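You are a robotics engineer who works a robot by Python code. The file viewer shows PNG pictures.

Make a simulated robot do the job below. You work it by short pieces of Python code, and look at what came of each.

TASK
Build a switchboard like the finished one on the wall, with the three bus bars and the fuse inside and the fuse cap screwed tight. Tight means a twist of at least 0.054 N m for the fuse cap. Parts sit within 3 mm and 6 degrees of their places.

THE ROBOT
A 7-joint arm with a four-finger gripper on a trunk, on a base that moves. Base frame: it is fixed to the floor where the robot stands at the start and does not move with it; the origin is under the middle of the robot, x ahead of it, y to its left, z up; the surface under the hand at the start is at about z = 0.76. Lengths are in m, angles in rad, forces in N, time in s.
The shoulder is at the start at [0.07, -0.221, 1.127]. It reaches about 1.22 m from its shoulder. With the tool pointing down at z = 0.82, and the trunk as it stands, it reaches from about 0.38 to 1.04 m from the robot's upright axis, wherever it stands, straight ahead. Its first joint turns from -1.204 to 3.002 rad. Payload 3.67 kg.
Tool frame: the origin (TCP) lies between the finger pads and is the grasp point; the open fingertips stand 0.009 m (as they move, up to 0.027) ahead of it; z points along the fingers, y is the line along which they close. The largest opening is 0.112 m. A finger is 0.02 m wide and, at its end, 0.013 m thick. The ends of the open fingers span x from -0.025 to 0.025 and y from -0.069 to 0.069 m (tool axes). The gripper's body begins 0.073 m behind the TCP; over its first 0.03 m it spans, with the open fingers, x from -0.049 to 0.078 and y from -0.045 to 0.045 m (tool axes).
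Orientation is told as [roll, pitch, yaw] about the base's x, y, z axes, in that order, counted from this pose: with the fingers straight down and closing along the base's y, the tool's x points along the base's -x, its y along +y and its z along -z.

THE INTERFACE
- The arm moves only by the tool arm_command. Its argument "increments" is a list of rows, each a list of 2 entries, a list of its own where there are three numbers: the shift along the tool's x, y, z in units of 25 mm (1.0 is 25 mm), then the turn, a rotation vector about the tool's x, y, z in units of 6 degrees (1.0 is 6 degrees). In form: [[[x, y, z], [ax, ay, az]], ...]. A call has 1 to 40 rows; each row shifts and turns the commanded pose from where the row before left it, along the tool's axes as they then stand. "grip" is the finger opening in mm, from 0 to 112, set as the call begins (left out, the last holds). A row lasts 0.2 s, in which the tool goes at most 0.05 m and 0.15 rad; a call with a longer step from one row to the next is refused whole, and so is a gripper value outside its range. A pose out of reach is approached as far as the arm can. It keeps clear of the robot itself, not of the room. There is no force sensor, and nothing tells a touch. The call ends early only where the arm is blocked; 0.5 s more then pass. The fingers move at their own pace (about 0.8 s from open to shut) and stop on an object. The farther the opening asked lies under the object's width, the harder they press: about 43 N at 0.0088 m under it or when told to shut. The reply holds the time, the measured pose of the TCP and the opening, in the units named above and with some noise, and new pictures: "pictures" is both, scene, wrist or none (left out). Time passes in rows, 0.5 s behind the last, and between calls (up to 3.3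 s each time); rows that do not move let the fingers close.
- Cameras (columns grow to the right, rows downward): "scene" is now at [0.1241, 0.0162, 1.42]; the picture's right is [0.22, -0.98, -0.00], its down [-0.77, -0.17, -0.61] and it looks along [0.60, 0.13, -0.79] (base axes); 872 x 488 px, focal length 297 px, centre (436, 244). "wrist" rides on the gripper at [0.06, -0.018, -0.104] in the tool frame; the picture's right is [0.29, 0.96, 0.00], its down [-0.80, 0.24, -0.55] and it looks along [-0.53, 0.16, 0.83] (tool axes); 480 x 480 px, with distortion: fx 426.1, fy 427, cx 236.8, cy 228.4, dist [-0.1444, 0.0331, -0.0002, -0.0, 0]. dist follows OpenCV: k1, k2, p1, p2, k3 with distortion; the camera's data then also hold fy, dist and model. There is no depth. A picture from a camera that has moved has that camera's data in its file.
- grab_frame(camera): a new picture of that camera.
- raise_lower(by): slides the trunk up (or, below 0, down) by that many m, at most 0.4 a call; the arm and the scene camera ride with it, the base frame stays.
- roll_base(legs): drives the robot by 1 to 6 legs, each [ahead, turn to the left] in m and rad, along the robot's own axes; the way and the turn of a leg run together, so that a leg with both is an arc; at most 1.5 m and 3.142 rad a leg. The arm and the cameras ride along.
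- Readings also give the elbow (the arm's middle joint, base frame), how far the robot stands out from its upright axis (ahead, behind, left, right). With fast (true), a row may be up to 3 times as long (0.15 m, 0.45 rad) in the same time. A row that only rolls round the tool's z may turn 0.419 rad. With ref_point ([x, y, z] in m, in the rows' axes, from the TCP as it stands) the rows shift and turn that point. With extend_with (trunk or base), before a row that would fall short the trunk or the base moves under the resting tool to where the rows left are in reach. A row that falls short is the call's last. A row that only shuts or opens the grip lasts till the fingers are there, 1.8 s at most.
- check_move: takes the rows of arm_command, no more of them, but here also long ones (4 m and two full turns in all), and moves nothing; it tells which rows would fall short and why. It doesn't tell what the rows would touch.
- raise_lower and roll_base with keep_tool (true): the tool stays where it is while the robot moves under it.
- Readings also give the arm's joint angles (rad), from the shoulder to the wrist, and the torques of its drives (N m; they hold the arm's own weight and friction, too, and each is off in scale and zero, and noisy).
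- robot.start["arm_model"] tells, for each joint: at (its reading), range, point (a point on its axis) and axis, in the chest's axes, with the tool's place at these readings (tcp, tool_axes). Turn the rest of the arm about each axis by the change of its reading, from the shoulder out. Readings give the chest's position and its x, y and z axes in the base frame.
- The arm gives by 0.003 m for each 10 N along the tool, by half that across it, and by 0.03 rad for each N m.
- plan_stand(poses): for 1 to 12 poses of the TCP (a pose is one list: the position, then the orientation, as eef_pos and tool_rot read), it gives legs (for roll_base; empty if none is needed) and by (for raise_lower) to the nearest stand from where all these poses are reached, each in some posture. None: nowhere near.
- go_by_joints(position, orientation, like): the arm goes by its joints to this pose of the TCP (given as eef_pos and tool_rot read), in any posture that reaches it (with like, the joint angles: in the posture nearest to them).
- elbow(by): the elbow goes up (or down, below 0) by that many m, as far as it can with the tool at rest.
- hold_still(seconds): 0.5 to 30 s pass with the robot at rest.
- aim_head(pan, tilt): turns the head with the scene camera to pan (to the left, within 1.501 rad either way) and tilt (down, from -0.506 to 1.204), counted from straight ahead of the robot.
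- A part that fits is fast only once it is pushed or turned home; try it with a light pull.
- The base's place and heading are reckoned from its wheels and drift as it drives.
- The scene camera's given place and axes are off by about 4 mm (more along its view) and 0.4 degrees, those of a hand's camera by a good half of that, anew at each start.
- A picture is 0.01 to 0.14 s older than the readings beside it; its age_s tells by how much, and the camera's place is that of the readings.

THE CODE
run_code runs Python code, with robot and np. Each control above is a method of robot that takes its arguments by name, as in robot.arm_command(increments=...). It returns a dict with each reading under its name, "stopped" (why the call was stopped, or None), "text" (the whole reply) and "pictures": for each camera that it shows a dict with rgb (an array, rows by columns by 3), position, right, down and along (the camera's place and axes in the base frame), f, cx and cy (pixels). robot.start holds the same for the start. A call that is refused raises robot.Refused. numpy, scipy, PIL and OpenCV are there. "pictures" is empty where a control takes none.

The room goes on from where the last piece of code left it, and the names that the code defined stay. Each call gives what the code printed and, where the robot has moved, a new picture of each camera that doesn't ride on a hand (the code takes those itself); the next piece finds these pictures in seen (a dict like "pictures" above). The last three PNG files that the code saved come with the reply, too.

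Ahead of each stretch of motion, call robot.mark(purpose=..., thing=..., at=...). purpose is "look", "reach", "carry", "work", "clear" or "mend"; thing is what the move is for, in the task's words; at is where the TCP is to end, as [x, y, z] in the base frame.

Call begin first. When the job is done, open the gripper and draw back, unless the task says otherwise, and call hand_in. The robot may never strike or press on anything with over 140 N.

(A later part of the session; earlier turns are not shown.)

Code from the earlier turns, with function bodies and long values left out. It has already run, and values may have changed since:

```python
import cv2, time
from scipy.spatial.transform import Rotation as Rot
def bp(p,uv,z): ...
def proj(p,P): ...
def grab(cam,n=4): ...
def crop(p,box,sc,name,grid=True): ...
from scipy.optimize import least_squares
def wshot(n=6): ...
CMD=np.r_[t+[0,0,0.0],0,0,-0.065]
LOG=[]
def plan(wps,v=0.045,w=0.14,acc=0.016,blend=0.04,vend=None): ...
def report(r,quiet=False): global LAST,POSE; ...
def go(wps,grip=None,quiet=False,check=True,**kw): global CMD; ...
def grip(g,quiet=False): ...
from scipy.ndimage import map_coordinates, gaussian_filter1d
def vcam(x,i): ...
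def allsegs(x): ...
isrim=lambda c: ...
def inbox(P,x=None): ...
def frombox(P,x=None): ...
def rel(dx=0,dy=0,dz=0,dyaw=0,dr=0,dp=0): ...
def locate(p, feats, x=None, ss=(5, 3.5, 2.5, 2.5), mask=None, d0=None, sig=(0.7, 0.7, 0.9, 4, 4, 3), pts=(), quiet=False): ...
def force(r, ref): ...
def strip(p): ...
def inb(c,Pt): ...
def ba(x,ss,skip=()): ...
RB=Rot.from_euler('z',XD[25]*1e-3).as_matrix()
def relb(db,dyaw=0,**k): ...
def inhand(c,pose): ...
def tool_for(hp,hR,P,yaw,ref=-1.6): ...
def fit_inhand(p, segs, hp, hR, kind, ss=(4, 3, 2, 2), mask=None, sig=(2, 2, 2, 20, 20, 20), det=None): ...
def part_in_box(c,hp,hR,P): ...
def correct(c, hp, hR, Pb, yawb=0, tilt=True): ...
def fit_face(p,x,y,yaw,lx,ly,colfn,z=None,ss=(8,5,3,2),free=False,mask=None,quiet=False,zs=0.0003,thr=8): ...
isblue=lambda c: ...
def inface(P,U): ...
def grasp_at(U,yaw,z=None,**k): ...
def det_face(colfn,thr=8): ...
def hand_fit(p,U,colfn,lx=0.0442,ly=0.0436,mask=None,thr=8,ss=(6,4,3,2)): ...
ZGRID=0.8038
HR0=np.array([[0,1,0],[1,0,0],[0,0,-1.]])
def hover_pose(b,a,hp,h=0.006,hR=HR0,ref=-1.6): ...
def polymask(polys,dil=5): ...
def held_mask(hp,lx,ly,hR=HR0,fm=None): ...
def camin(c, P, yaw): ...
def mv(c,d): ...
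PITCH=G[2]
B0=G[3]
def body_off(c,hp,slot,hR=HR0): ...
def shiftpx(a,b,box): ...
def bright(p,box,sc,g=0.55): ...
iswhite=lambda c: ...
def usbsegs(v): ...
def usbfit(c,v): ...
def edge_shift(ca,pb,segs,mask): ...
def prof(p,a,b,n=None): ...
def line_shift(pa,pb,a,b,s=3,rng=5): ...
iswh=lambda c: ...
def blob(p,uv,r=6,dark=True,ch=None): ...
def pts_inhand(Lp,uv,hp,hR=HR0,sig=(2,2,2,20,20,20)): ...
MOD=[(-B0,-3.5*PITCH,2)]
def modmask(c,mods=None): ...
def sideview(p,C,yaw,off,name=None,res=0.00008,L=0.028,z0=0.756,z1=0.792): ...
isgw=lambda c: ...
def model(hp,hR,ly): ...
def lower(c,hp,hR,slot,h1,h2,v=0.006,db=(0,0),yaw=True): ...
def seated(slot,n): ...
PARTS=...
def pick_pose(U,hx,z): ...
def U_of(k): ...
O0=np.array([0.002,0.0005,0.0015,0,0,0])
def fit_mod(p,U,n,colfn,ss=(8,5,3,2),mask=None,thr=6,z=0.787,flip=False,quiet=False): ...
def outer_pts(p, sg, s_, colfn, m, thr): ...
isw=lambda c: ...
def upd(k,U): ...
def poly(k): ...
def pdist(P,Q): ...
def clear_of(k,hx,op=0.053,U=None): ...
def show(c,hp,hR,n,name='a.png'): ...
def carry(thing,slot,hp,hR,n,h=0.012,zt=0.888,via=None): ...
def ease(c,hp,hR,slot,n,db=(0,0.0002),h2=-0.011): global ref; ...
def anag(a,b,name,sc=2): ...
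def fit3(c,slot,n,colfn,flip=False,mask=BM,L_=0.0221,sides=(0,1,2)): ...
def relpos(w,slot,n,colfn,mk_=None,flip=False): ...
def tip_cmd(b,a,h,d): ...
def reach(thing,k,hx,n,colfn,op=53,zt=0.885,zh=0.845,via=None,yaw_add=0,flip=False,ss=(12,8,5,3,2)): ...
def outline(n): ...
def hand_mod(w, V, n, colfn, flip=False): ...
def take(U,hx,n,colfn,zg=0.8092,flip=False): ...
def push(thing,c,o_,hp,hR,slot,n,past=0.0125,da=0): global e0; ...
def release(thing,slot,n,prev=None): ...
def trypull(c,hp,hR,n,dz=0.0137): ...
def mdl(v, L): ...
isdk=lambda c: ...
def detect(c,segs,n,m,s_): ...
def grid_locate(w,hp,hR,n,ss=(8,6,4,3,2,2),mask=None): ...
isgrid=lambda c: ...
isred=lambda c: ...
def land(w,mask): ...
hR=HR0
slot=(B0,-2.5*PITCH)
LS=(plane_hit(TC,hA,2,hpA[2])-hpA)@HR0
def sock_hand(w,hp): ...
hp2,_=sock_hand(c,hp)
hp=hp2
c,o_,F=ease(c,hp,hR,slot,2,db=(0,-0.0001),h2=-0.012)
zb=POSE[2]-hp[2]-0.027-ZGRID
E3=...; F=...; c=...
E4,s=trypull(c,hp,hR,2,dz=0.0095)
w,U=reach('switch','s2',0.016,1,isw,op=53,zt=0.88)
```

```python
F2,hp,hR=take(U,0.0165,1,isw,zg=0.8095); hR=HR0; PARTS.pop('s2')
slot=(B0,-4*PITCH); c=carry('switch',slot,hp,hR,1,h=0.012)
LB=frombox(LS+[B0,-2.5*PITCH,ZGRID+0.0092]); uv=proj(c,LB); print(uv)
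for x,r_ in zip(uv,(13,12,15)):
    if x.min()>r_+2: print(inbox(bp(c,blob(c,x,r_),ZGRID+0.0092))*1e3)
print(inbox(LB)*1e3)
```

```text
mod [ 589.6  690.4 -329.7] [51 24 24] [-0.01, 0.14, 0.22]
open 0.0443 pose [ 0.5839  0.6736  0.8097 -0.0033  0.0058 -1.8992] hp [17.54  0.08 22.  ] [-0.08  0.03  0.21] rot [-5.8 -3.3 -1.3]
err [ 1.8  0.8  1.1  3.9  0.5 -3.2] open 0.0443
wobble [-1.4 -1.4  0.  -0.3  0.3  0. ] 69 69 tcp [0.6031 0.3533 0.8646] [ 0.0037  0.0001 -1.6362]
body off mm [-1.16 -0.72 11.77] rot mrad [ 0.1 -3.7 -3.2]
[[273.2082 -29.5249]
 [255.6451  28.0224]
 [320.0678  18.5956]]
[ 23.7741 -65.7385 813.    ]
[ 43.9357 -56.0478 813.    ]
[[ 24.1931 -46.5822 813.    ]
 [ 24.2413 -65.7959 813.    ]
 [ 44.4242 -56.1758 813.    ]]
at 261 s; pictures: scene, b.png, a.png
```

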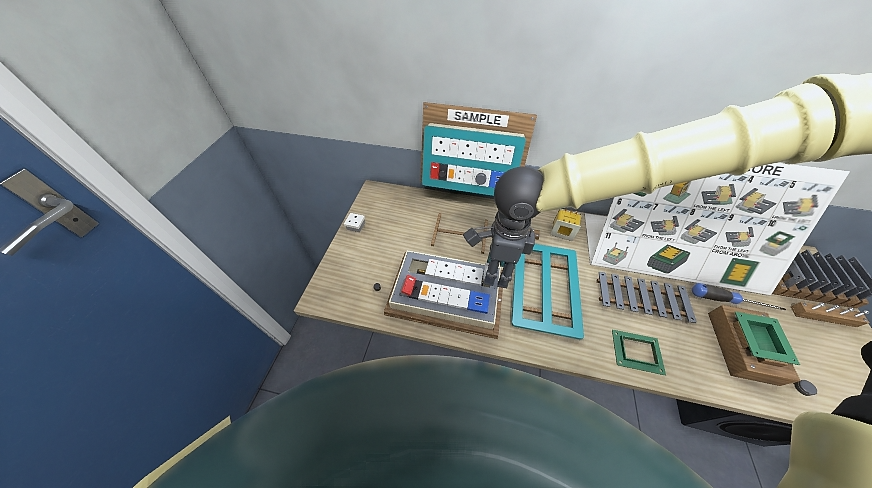

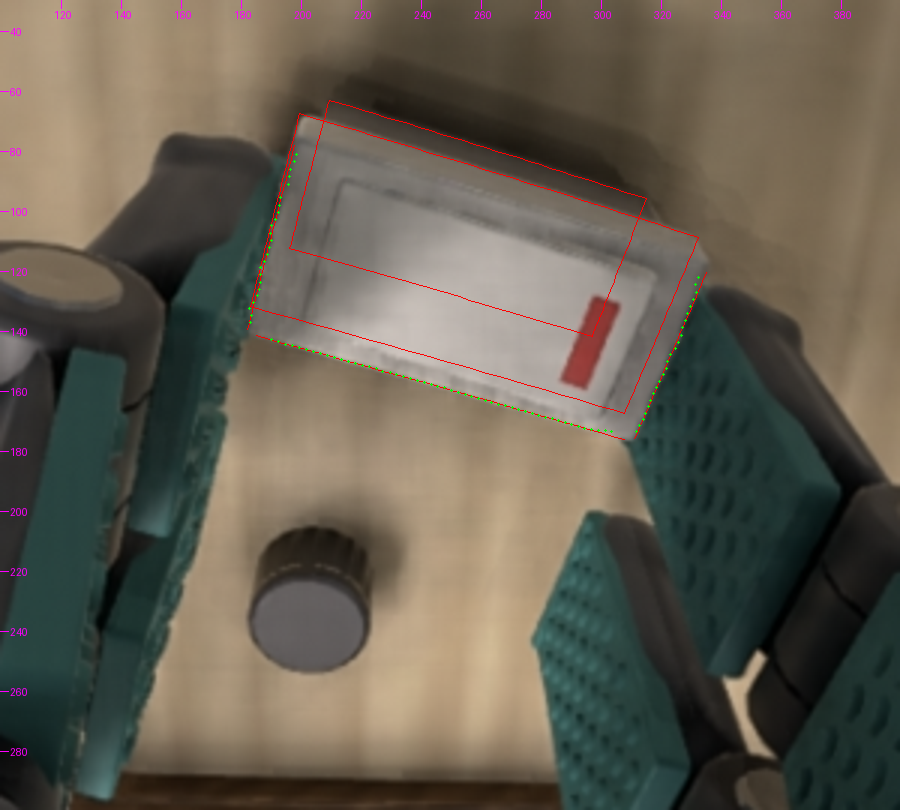

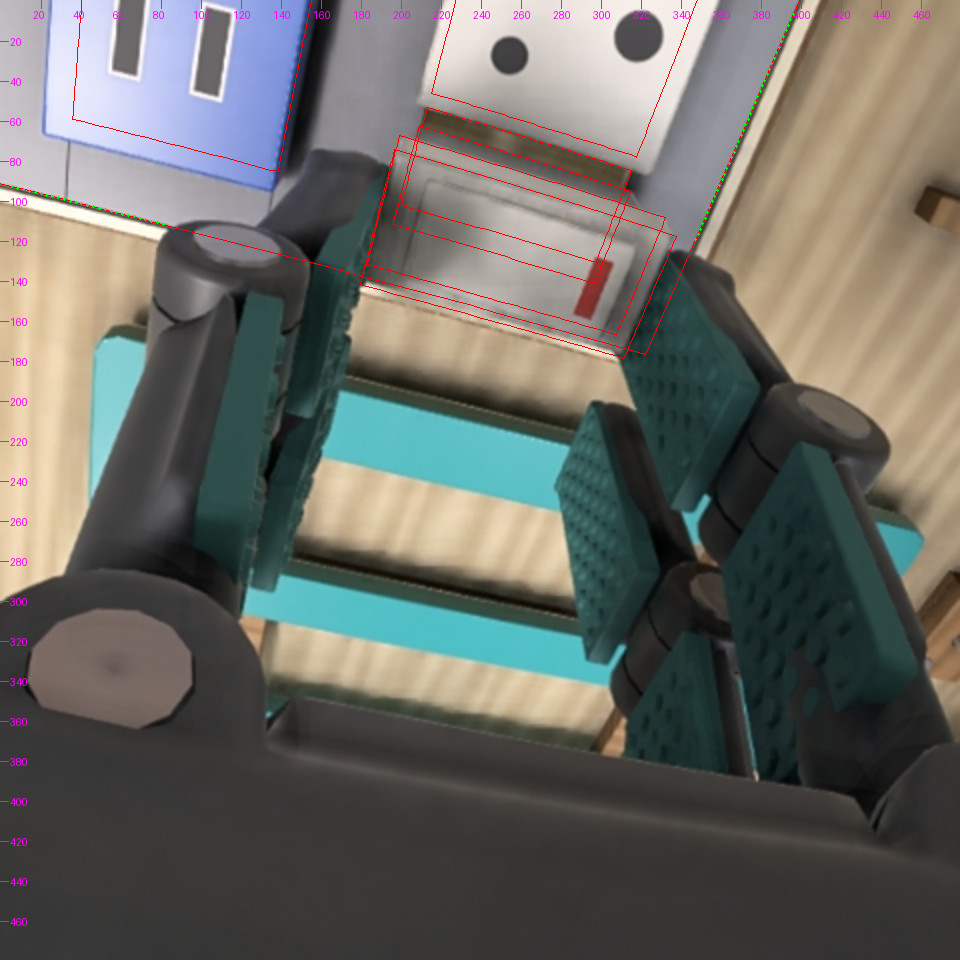

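```python
F3=c
c,o_,F=ease(c,hp,hR,slot,1,db=(-0.0003,-0.0001),h2=-0.012); zb=POSE[2]-hp[2]-0.027-ZGRID; print('depth by readings',zb)
if F[2]<4 and zb<-0.0095:
    o_[2]=(o_[2]+zb)/2
    c,F=push('switch',c,o_,hp,hR,slot,1,past=0.008); F4=c
    F5,s=trypull(c,hp,hR,1,dz=0.009); print(s)
    for p_ in (F4,F5): print([blob(p_,x,r_).round(2).tolist() for x,r_ in zip(proj(F4,LB)[1:],(14,17))])
```

```text
derr [-1.1 -1.1 -0.7 -1.1 -2.3  0.1] F [ 0.66 -2.6   1.02 -0.08  0.33  0.03]
wobble [ 0.1 -0.6  0.1 -0.7 -0.6 -0.1] 111 110 tcp [0.6046 0.3535 0.8401] [ 0.0035 -0.0025 -1.6362]
body off mm [  0.34  -0.57 -12.71] rot mrad [-2.5 -3.5 -3.2]
depth by readings -0.012744024443406055
derr [ 0.   0.2  7.6 -1.8  7.1  0.8] F [ 2.02 -8.14 20.67 -0.08  0.43 -0.04] [ 0.6043  0.3544  0.8346  0.001   0.0053 -1.6354]
wobble [-0.1 -1.   0.1 -1.3 -0.9  0.7] 111 111 tcp [0.6044 0.3532 0.8347] [ 0.002   0.0041 -1.6347]
body off mm [  0.12  -0.57 -18.05] rot mrad [ 4.1 -2.  -1.7]
tips 2.08
err [ 1.1  0.4  1.2  1.4  1.2 -4. ] F [ 1.67 -0.91 -2.84 -0.2   0.32  0.07] [ 0.6047  0.355   0.8368  0.0014  0.0012 -1.637 ]
{0: 0.68, 1: 0.72}
0.7
[[254.11, 42.94], [332.18, 31.71]]
[[253.97, 42.1], [332.08, 30.84]]
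at 264 s; pictures: scene, a.png, b.png
```

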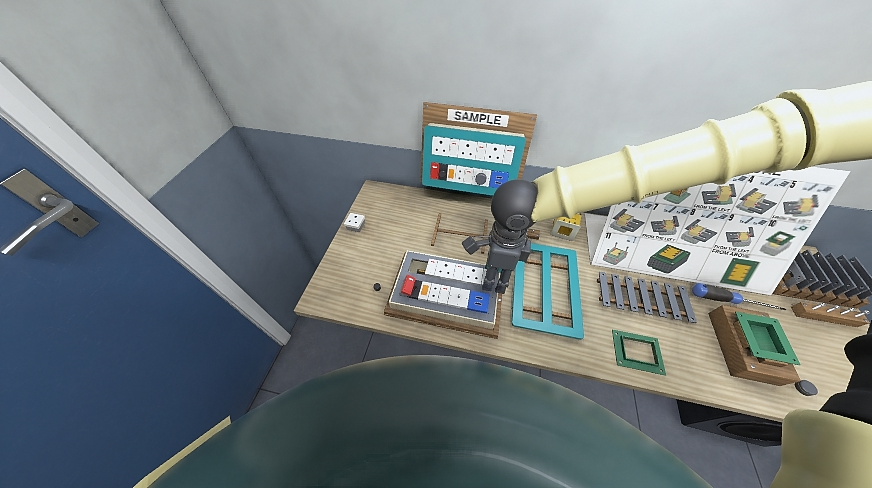

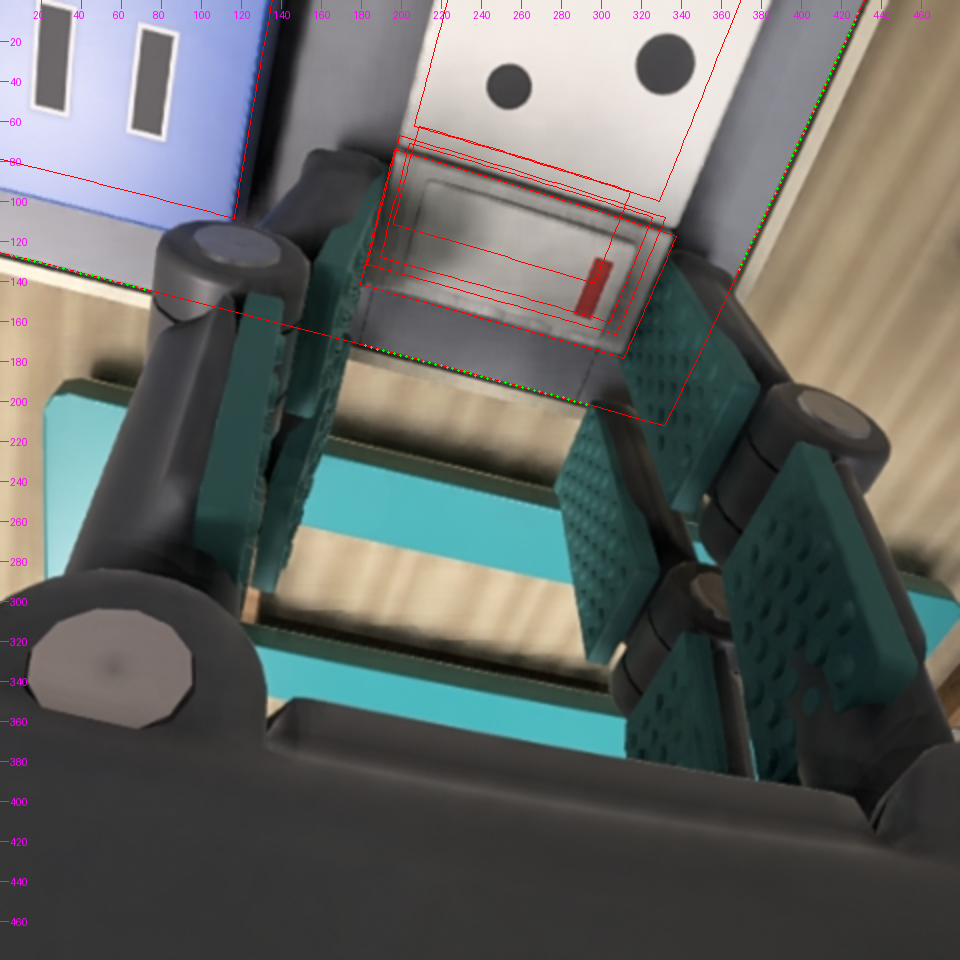

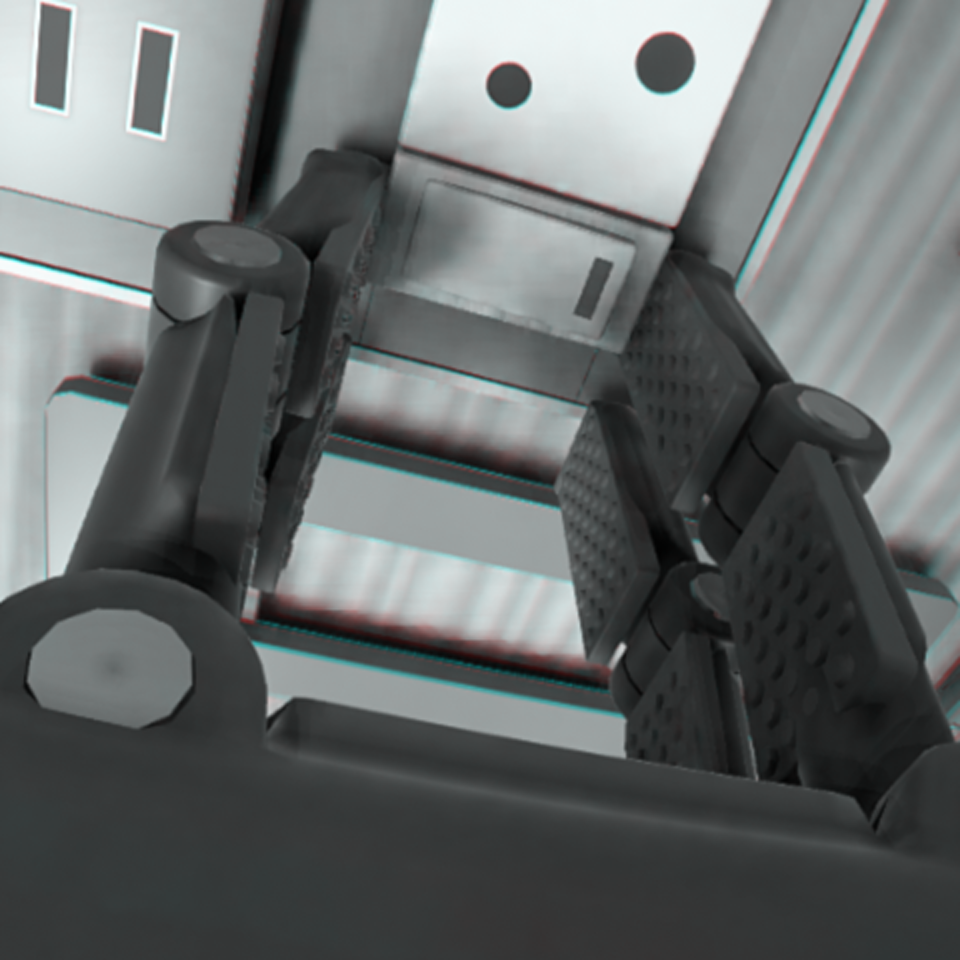

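```python
def motion(ca,pb,poly_,z,thr=4):
    # camera motion (tool frame, about the pads) from the picture change inside a region at height z
    ga=gaussian_filter1d(gaussian_filter1d(ca['rgb'].astype(float).mean(2),1,0),1,1); gb=gaussian_filter1d(gaussian_filter1d(pb['rgb'].astype(float).mean(2),1,0),1,1)
    m=np.zeros((480,480),np.uint8)
    for p_ in poly_: cv2.fillPoly(m,[np.array(p_,np.int32)],1)
    gy,gx=np.gradient(ga); Y,X=np.nonzero((m>0)&(np.hypot(gx,gy)>thr)); P=bp(ca,np.c_[X,Y].astype(float),z)
    piv=ca['t']+ca['R']@hp; a=ga[Y,X]
    def f(d):
        Q=(P-piv-RB@d[:3]*1e-3)@Rot.from_rotvec(RB@d[3:6]*1e-3).as_matrix()+piv; uv=proj(ca,Q)
        return np.r_[(map_coordinates(gb,[uv[:,1],uv[:,0]],order=1,mode='nearest')*(1+d[6])+d[7]-a)/4,d[:3]/3,d[3:6]/10]
    o=least_squares(f,np.zeros(8),diff_step=None,x_scale=[1,1,1,5,5,5,.05,5],jac='3-point',loss='soft_l1'); return o.x[:6].round(2),len(X)
print('modules',motion(F4,F5,[[(5,3),(125,3),(110,100),(5,80)],[(225,3),(375,3),(345,90),(215,60)]],ZGRID+0.0092))
print('held',motion(F4,F5,[[(205,85),(328,120),(305,165),(192,135)]],ZGRID+0.0092,thr=2))
print('cover',motion(F4,F5,[[(165,225),(275,255),(285,360),(130,320)],[(15,185),(60,190),(30,280),(15,280)],[(450,280),(478,290),(478,330),(465,330)]],0.777))
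```

```text
modules (array([ 0.1 , -0.2 , -0.1 ,  4.05,  2.21, -0.4 ]), 2434)
held (array([ 0.08, -0.11, -0.31, -8.03, -1.  ,  1.2 ]), 3561)
cover (array([-0.28, -0.04,  0.21, -7.33, -2.57,  2.36]), 5716)
at 264 s; pictures: none, as the robot has not moved
```

```python
F6,s=trypull(F4,hp,hR,1,dz=0.0013); print(s)
for p_ in (F4,F5,F6): print([blob(p_,x,r_).round(2).tolist() for x,r_ in zip(proj(F4,LB)[1:],(14,17))])
print('modules',motion(F4,F6,[[(5,3),(125,3),(110,100),(5,80)],[(225,3),(375,3),(345,90),(215,60)]],ZGRID+0.0092))
print('cover',motion(F4,F6,[[(165,225),(275,255),(285,360),(130,320)],[(15,185),(60,190),(30,280),(15,280)],[(450,280),(478,290),(478,330),(465,330)]],0.777))
```

```text
err [ 1.4  0.7 -0.1  3.4 -2.7 -2. ] F [ 1.65 -0.84 -3.03 -0.38  0.18  0.04] [ 0.605   0.3553  0.8367  0.0034 -0.0027 -1.635 ]
{0: -0.21, 1: 0.03}
0.12
[[254.11, 42.94], [332.18, 31.71]]
[[253.97, 42.1], [332.08, 30.84]]
[[253.95, 42.06], [332.04, 30.81]]
modules (array([ 0.11, -0.21, -0.06,  3.3 ,  2.35, -0.39]), 2434)
cover (array([  0.04,  -0.07,   0.92, -10.77,  -2.87,   1.66]), 5716)
at 265 s; pictures: scene, b.png
```

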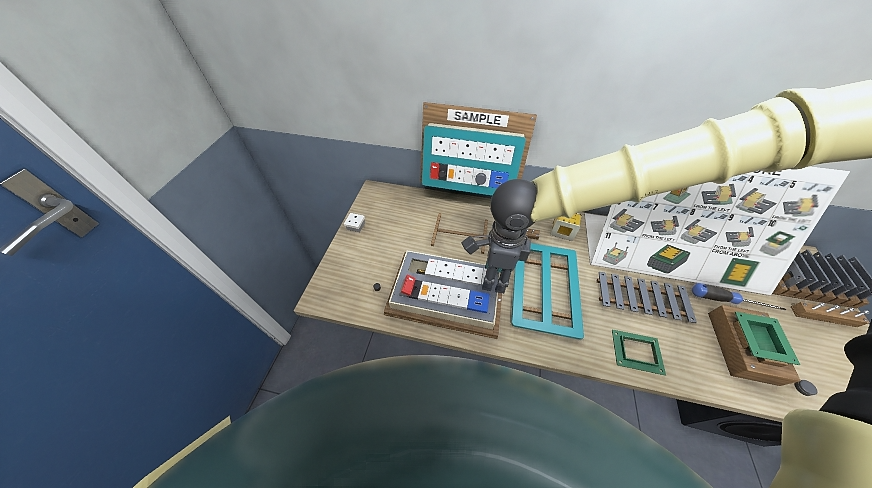

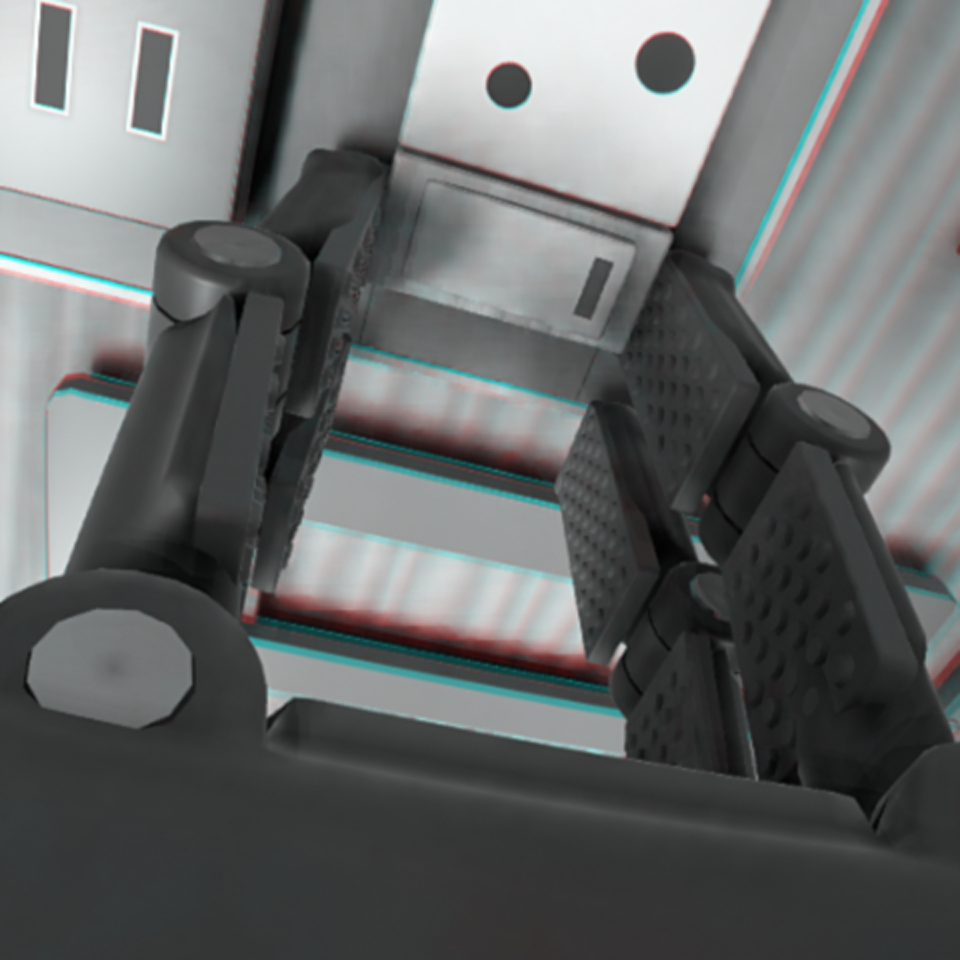

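```python
MOD.append((slot[0],slot[1],1))
robot.mark(purpose='mend',thing='grid frame',at=list(POSE[:3]+[0,0.016,-0.005]))
r=grip(52,quiet=True); ref=np.array(LAST['joint torques']); F7=wshot(4)
r=go([relb([0,0.017,-0.001]),relb([0,0.017,-0.0165])],v=0.009,blend=0.003,quiet=True); print('F',force(r,ref),POSE,POSE-CMD)
w=wshot(6); F8=w; crop(w,(0,0,480,480),2,'a.png')
```

```text
F [-0.56 -7.65 26.33  0.    0.29  0.06] [ 0.6055  0.3711  0.8308  0.0011  0.0002 -1.6332] [ 0.0008 -0.0004  0.0104  0.0011  0.0002 -0.0002]
at 267 s; pictures: scene, a.png
```

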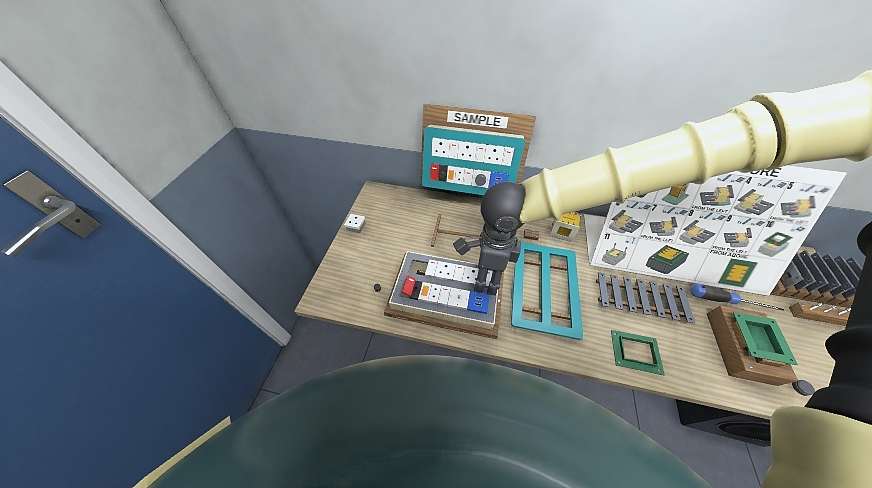

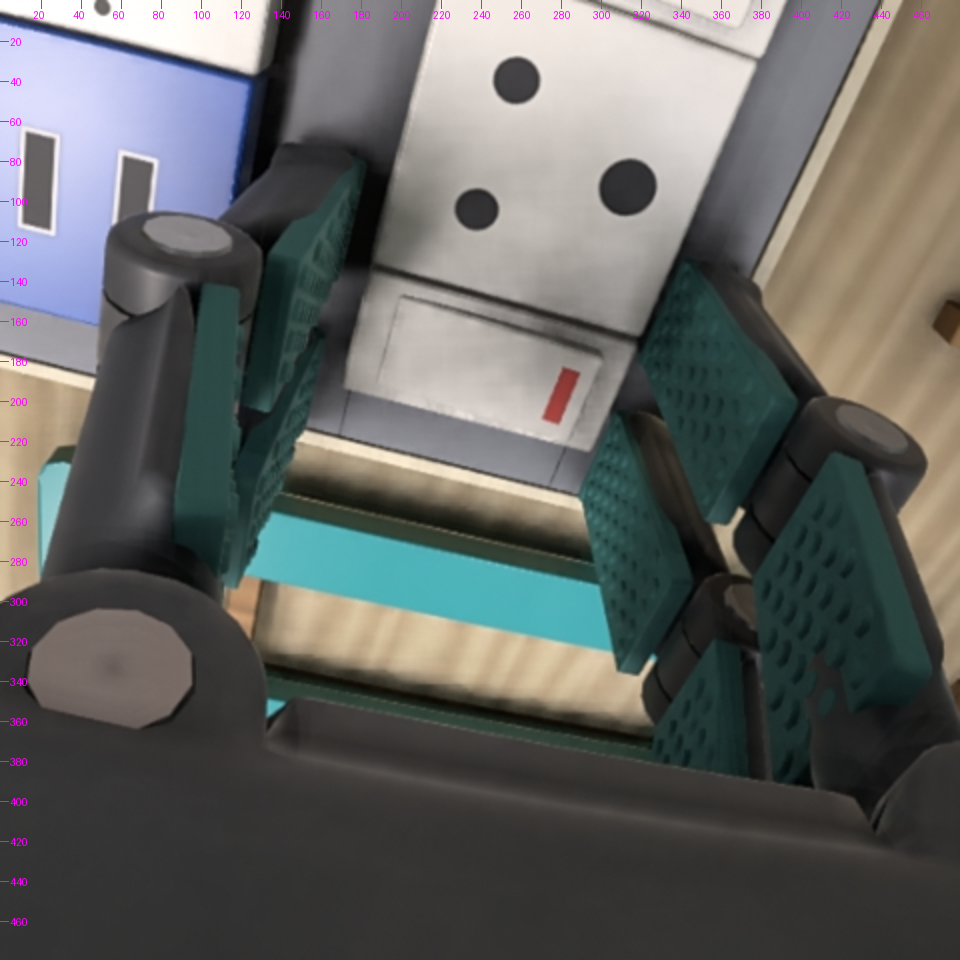

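```python
w,U=reach('socket','A',-0.005,2,isw,op=52,zt=0.885); G1=w
```

```text
err [ 2.1  0.3  2.6 -1.9  1.  -6.5] [1.796, -0.225, 1.196, 1.37, 1.892, 1.21, -0.03]
mod [ 756.4  753.4 -110.6] [37 37 39] [-0.01, -0.31, -0.66]
clearances {}
at 270 s; pictures: scene, a.png
```

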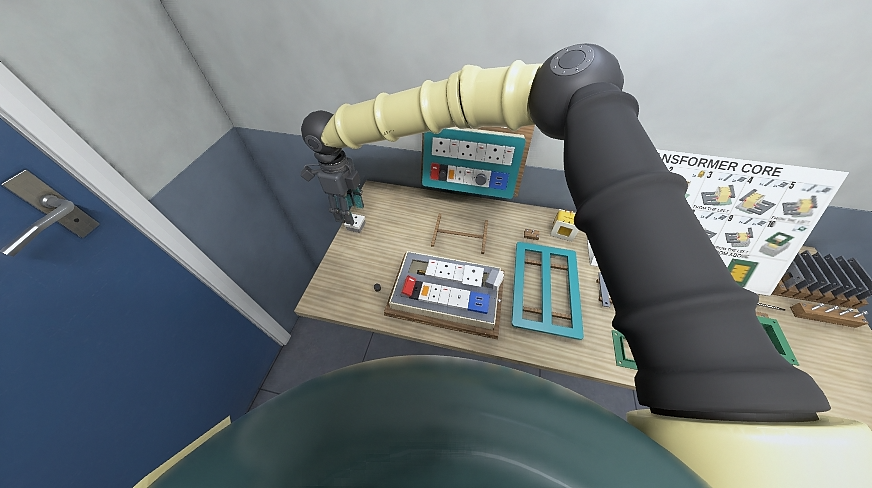

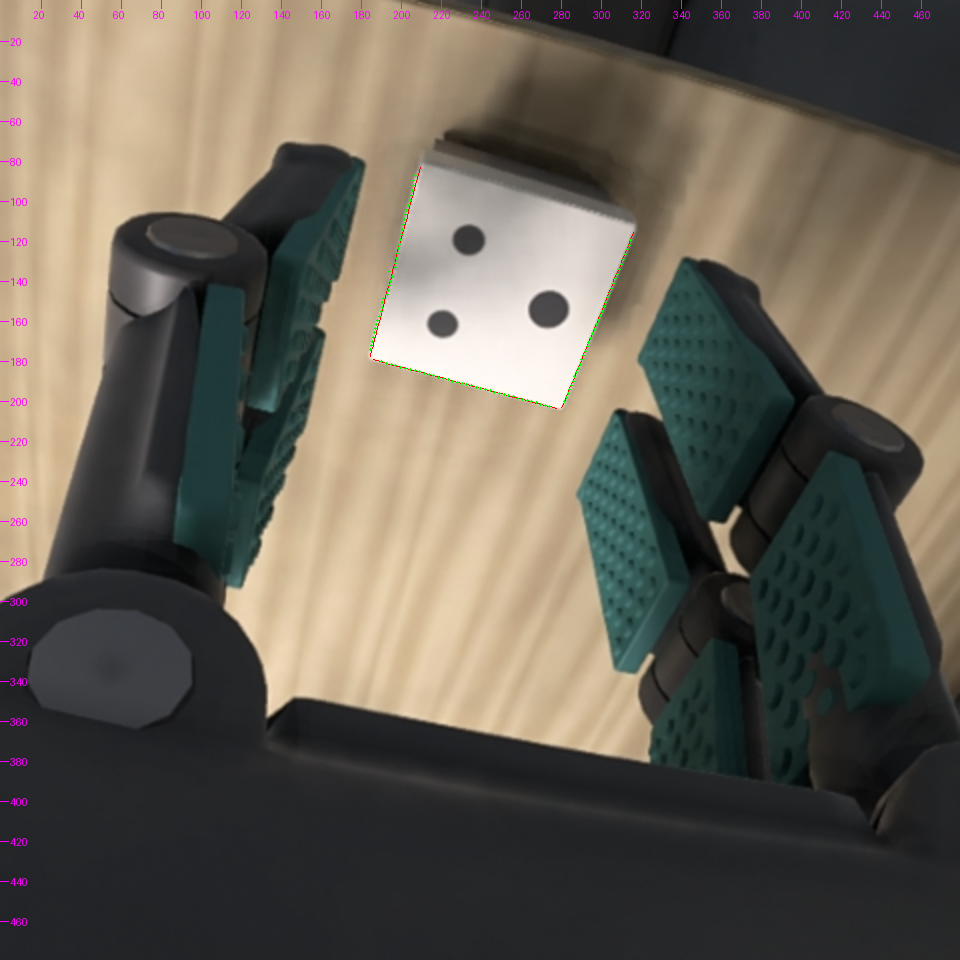

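```python
Sg=grab('scene',16); crop(Sg,(440,240,530,330),11,'a.png'); crop(Sg,(375,235,520,345),7,'b.png')
print(Sg['position'])
```

```text
[0.2255 0.4296 1.4204]
at 270 s; pictures: a.png, b.png
```

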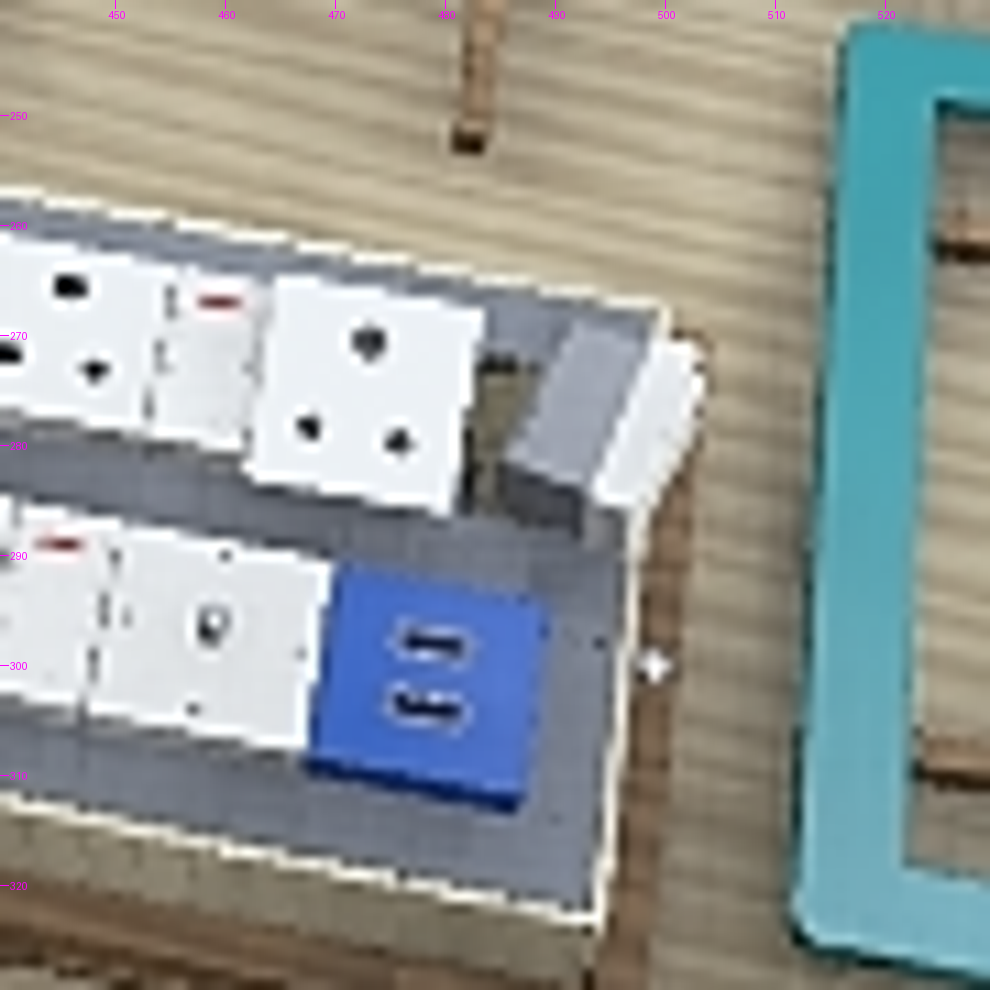

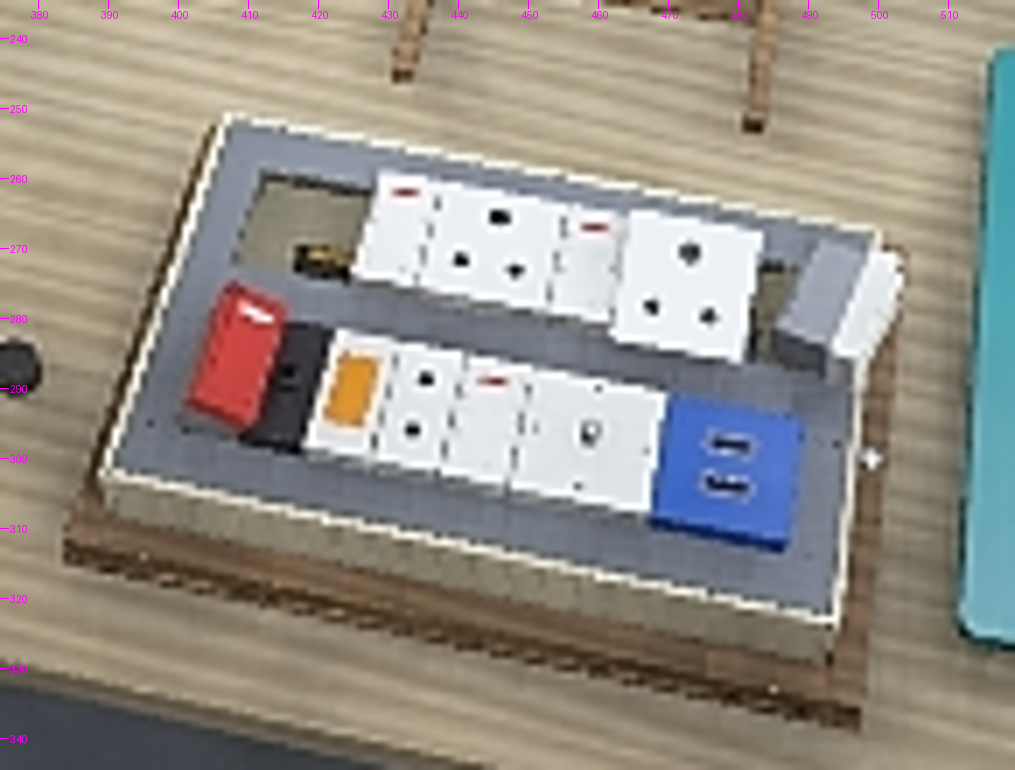

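```python
for i,l in enumerate(LOG):
    if i>len(LOG)-26: print(i,l[0][:3],((l[1]-l[0])*1e3).round(1),l[4],l[3])
sv=CMD.copy(); CMD=LOG[-2][0].copy(); U_=U_of('A'); Hh=pick_pose(U_,-0.005,0.845)-O0
Q=plan([np.r_[CMD[:2],0.885,CMD[3:]],np.r_[Hh[:2],0.885,Hh[3:]],Hh],blend=0.04,w=0.148); print(((Q-Q[0])[:7,:3]*1e3).round(1)); CMD=sv
print(LAST['text'][:1500])
crop(F7,(0,0,480,480),2,'a.png')
```

```text
152 [0.5504 0.5713 0.8345] [ 1.   1.   2.  -0.   1.6  0.1] 0.0443 [36.73, 6.15, 9.81, -1.47, 0.4, -0.01, 0.38]
153 [0.5504 0.5713 0.8223] [ 1.1  0.4 13.6  1.4 -4.3 -0.1] 0.0443 [24.52, 0.05, -1.16, -1.09, -0.07, -0.77, 0.42]
154 [0.5504 0.5713 0.8347] [ 1.8  1.3  1.4  0.4  1.  -1.2] 0.0443 [37.47, 6.06, 10.65, -3.16, 0.04, -0.06, 0.39]
155 [0.5504 0.5713 0.8361] [ 1.3  1.2  1.1  0.8  3.5 -0.9] 0.0443 [38.7, 7.16, 11.24, -3.01, -0.17, -0.05, 0.39]
156 [0.5504 0.5713 0.8361] [ 1.4  1.1  1.1  0.7  4.2 -0.9] 0.0525 [37.66, 5.96, 10.38, -3.3, -0.02, 0.1, 0.34]
157 [0.5498 0.5623 0.8186] [ 1.9  1.7 12.9  1.8  3.   1.6] 0.0534 [24.93, 1.58, -2.26, -1.31, -0.23, 0.19, 0.35]
158 [0.6726 0.7589 0.8435] [1.8 1.5 3.2 1.4 4.2 0.9] 0.0525 [41.43, 9.74, 11.92, -5.67, -0.12, -0.08, 0.44]
159 [0.6742 0.7563 0.808 ] [1.8 2.3 1.8 0.2 3.6 0.6] 0.0525 [42.32, 8.65, 12.02, -5.21, -0.12, -0.06, 0.45]
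160 [0.6742 0.7563 0.808 ] [ 2.   2.4  2.  -0.1  4.   0.8] 0.0446 [40.78, 9.01, 11.79, -5.55, -0.05, 0.05, 0.36]
161 [0.6056 0.3998 0.8664] [ 1.   0.9  0.6  1.1  1.4 -8.7] 0.0446 [37.7, 0.66, 9.89, -2.78, -0.08, -0.01, 0.45]
162 [0.6062 0.3994 0.8404] [ 1.8  0.6  2.5  1.7 -0.  -6.1] 0.0446 [38.65, 0.12, 10.24, -2.59, -0.12, -0.25, 0.36]
163 [0.6062 0.3994 0.8259] [ 1.5  1.3  9.9 -0.5  5.6 -5.8] 0.0446 [26.66, -3.8, 3.4, -1.48, -0.21, -1.33, 0.41]
164 [0.6062 0.3994 0.8354] [ 1.7  1.6  0.5 -1.1  5.  -2.4] 0.0446 [39.63, -1.07, 11.52, -1.84, -0.01, -0.25, 0.23]
165 [0.6062 0.3994 0.8354] [ 1.3  0.5  2.   0.4  2.4 -1. ] 0.0516 [37.26, 0.56, 9.62, -1.72, -0.12, -0.09, 0.36]
166 [0.5824 0.673  0.8435] [ 3.4  0.7  2.1 -3.   3.1 -5.3] 0.0528 [38.54, 9.38, 11.42, -4.24, -0.15, -0.01, 0.4]
167 [0.581  0.6721 0.8078] [ 3.   1.5  1.7 -3.7  4.7 -0.8] 0.0528 [39.12, 8.43, 11.59, -3.97, -0.11, -0.01, 0.42]
168 [0.581  0.6721 0.8078] [ 2.9  1.5  1.9 -3.3  5.8 -0.6] 0.0443 [38.29, 8.18, 10.73, -3.99, -0.06, 0.07, 0.42]
169 [0.6028 0.354  0.8634] [ 1.8  0.8  1.1  3.9  0.5 -3.2] 0.0443 [36.29, -1.37, 9.52, -2.79, 0.01, 0.06, 0.33]
170 [0.6037 0.3546 0.8396] [ 0.6 -0.3  0.4  2.8 -1.8 -3.2] 0.0443 [36.46, -2.42, 9.96, -2.37, -0.18, -0.62, 0.37]
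171 [0.6037 0.3546 0.8266] [ 0.6 -0.2  8.   1.   5.3 -2.4] 0.0443 [26.56, -5.28, 5.24, -0.86, -0.07, -1.8, 0.31]
172 [0.6037 0.3546 0.8356] [ 1.1  0.4  1.2  1.4  1.2 -4. ] 0.0443 [38.07, -1.65, 10.58, -1.94, 0.05, -0.38, 0.42]
173 [0.6037 0.3546 0.8369] [ 1.4  0.7 -0.1  3.4 -2.7 -2. ] 0.0443 [37.66, -1.13, 10.88, -1.91, 0.16, -0.55, 0.38]
174 [0.6037 0.3546 0.8369] [ 2.1 -0.8  1.1  2.3  3.9 -1.3] 0.0526 [36.33, -1.27, 9.81, -1.47, -0.06, -0.04, 0.35]
175 [0.6047 0.3716 0.8204] [ 0.8 -0.4 10.4  1.1  0.2 -0.2] 0.053 [25.37, -5.59, 2.96, -1.19, -0.49, -1.73, 0.43]
176 [0.7505 0.7575 0.8435] [ 2.1  0.3  2.6 -1.9  1.  -6.5] 0.0521 [44.56, 8.06, 12.04, -5.6, -0.1, -0.01, 0.38]
[[  0.    0.    0. ]
 [  0.    0.    7.6]
 [  0.1   0.2  29.5]
 [  3.2   8.6  53.8]
 [ 11.4  30.3  64.2]
 [ 25.1  66.4  64.6]
 [ 40.1 106.2  64.6]]
clock: 270.4
eef_pos: [0.7524, 0.7571, 0.8461]
tool_rot: [0.001, -0.001, -1.68]
opening: 0.0521
joint angles: [1.796, -0.225, 1.196, 1.37, 1.892, 1.21, -0.03]
joint torques: [44.56, 8.06, 12.04, -5.6, -0.1, -0.01, 0.38]
elbow: [0.6547, 0.3119, 1.2254]
joints allow a turn about the tool's z of: [3.142, -2.967]
trunk travel left (down, up): [-0.575, 0.265]
robot x, y, heading: [0.1007, 0.4183, -0.057]
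stands out: [0.678, 0.28, 0.465, 0.302]
chest position: [0.1004, 0.4212, 1.1291]
chest axes: [[0.998, -0.0636, -0.0003], [0.0636, 0.998, -0.0001], [0.0003, 0.0001, 1.0]]
head pan, tilt: [0.218, 0.913]
at 270 s; pictures: a.png
```

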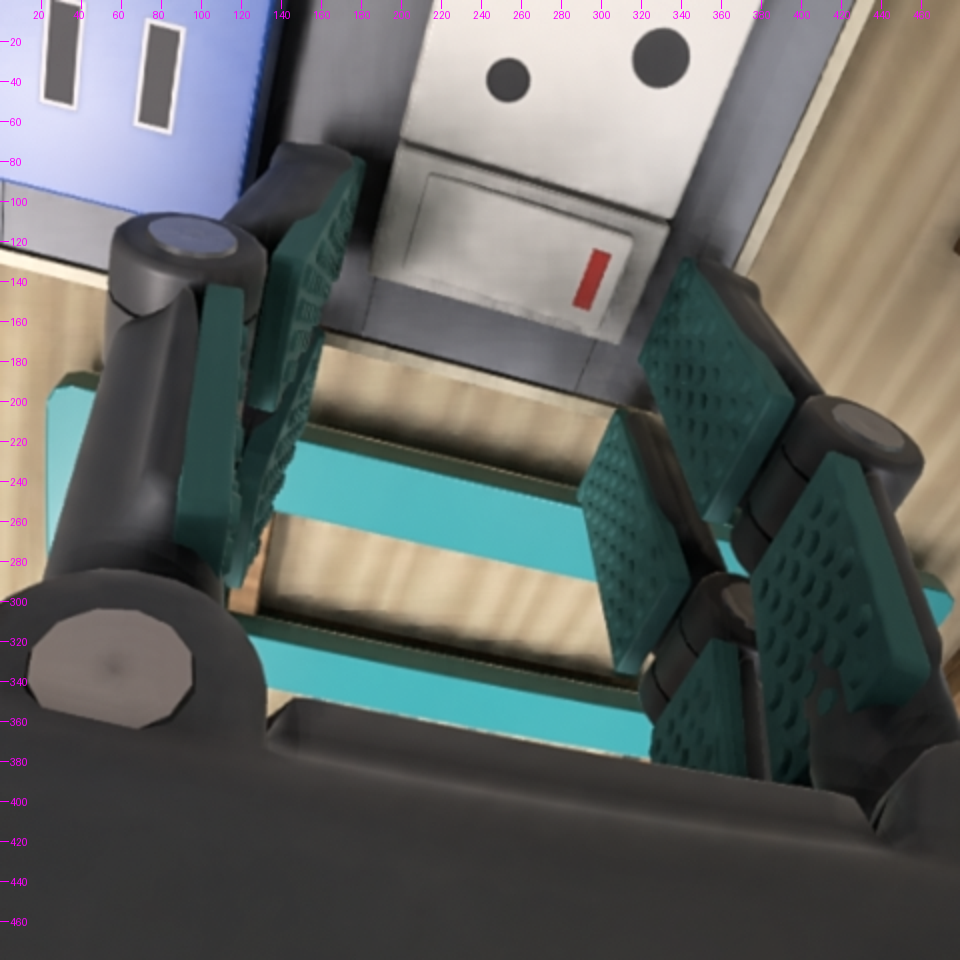

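```python
import inspect
from PIL import Image
s=grab('scene',6); w=wshot(6)
Image.fromarray(s['rgb'].astype(np.uint8)).resize((1744,976),Image.LANCZOS).save('a.png')
Image.fromarray(w['rgb'].astype(np.uint8)).resize((960,960),Image.LANCZOS).save('b.png')
print(s.keys(), w.keys())
```

```text
dict_keys(['position', 'right', 'down', 'along', 'f', 'cx', 'cy', 'age_s', 'rgb', 'all']) dict_keys(['f', 'fy', 'cx', 'cy', 'dist', 'rgb', 'position', 'right', 'down', 'along', 'raw', 't', 'R'])
at 270 s; pictures: a.png, b.png
```

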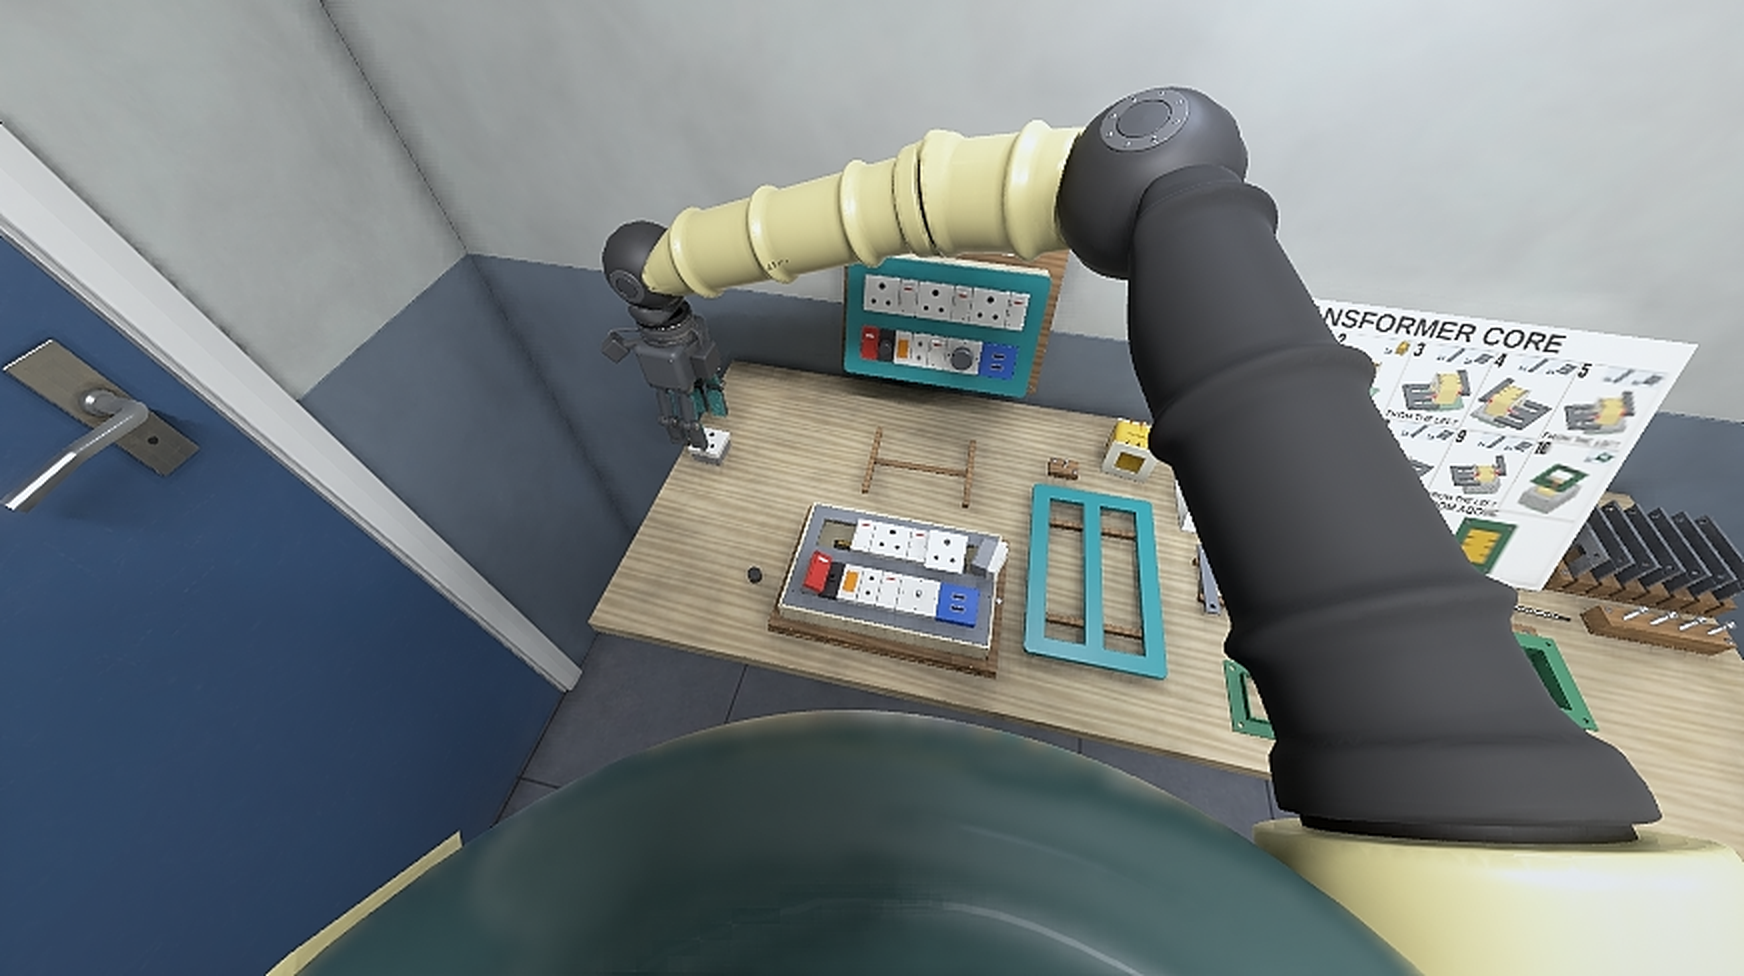

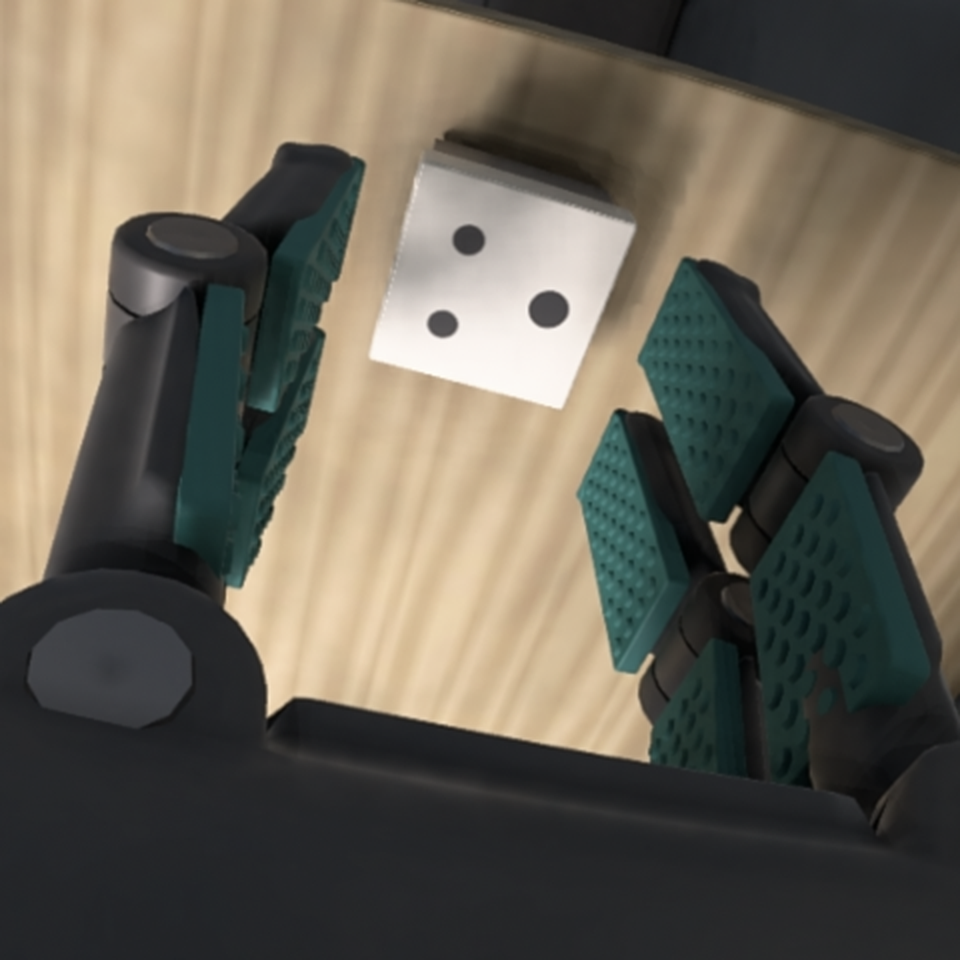

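```python
S5=s
crop(s,(375,240,515,345),10,'a.png'); crop(s,(410,115,545,205),10,'b.png')
print(robot.start.keys())
print(LAST['joint angles'])
```

```text
dict_keys(['stopped', 'text', 'clock', 'eef_pos', 'tool_rot', 'opening', 'joint angles', 'joint torques', 'elbow', 'trunk travel left (down, up)', 'robot x, y, heading', 'stands out', 'chest position', 'chest axes', 'head pan, tilt', 'pictures', 'arm_model'])
[1.796, -0.225, 1.196, 1.37, 1.892, 1.21, -0.03]
at 270 s; pictures: a.png, b.png
```

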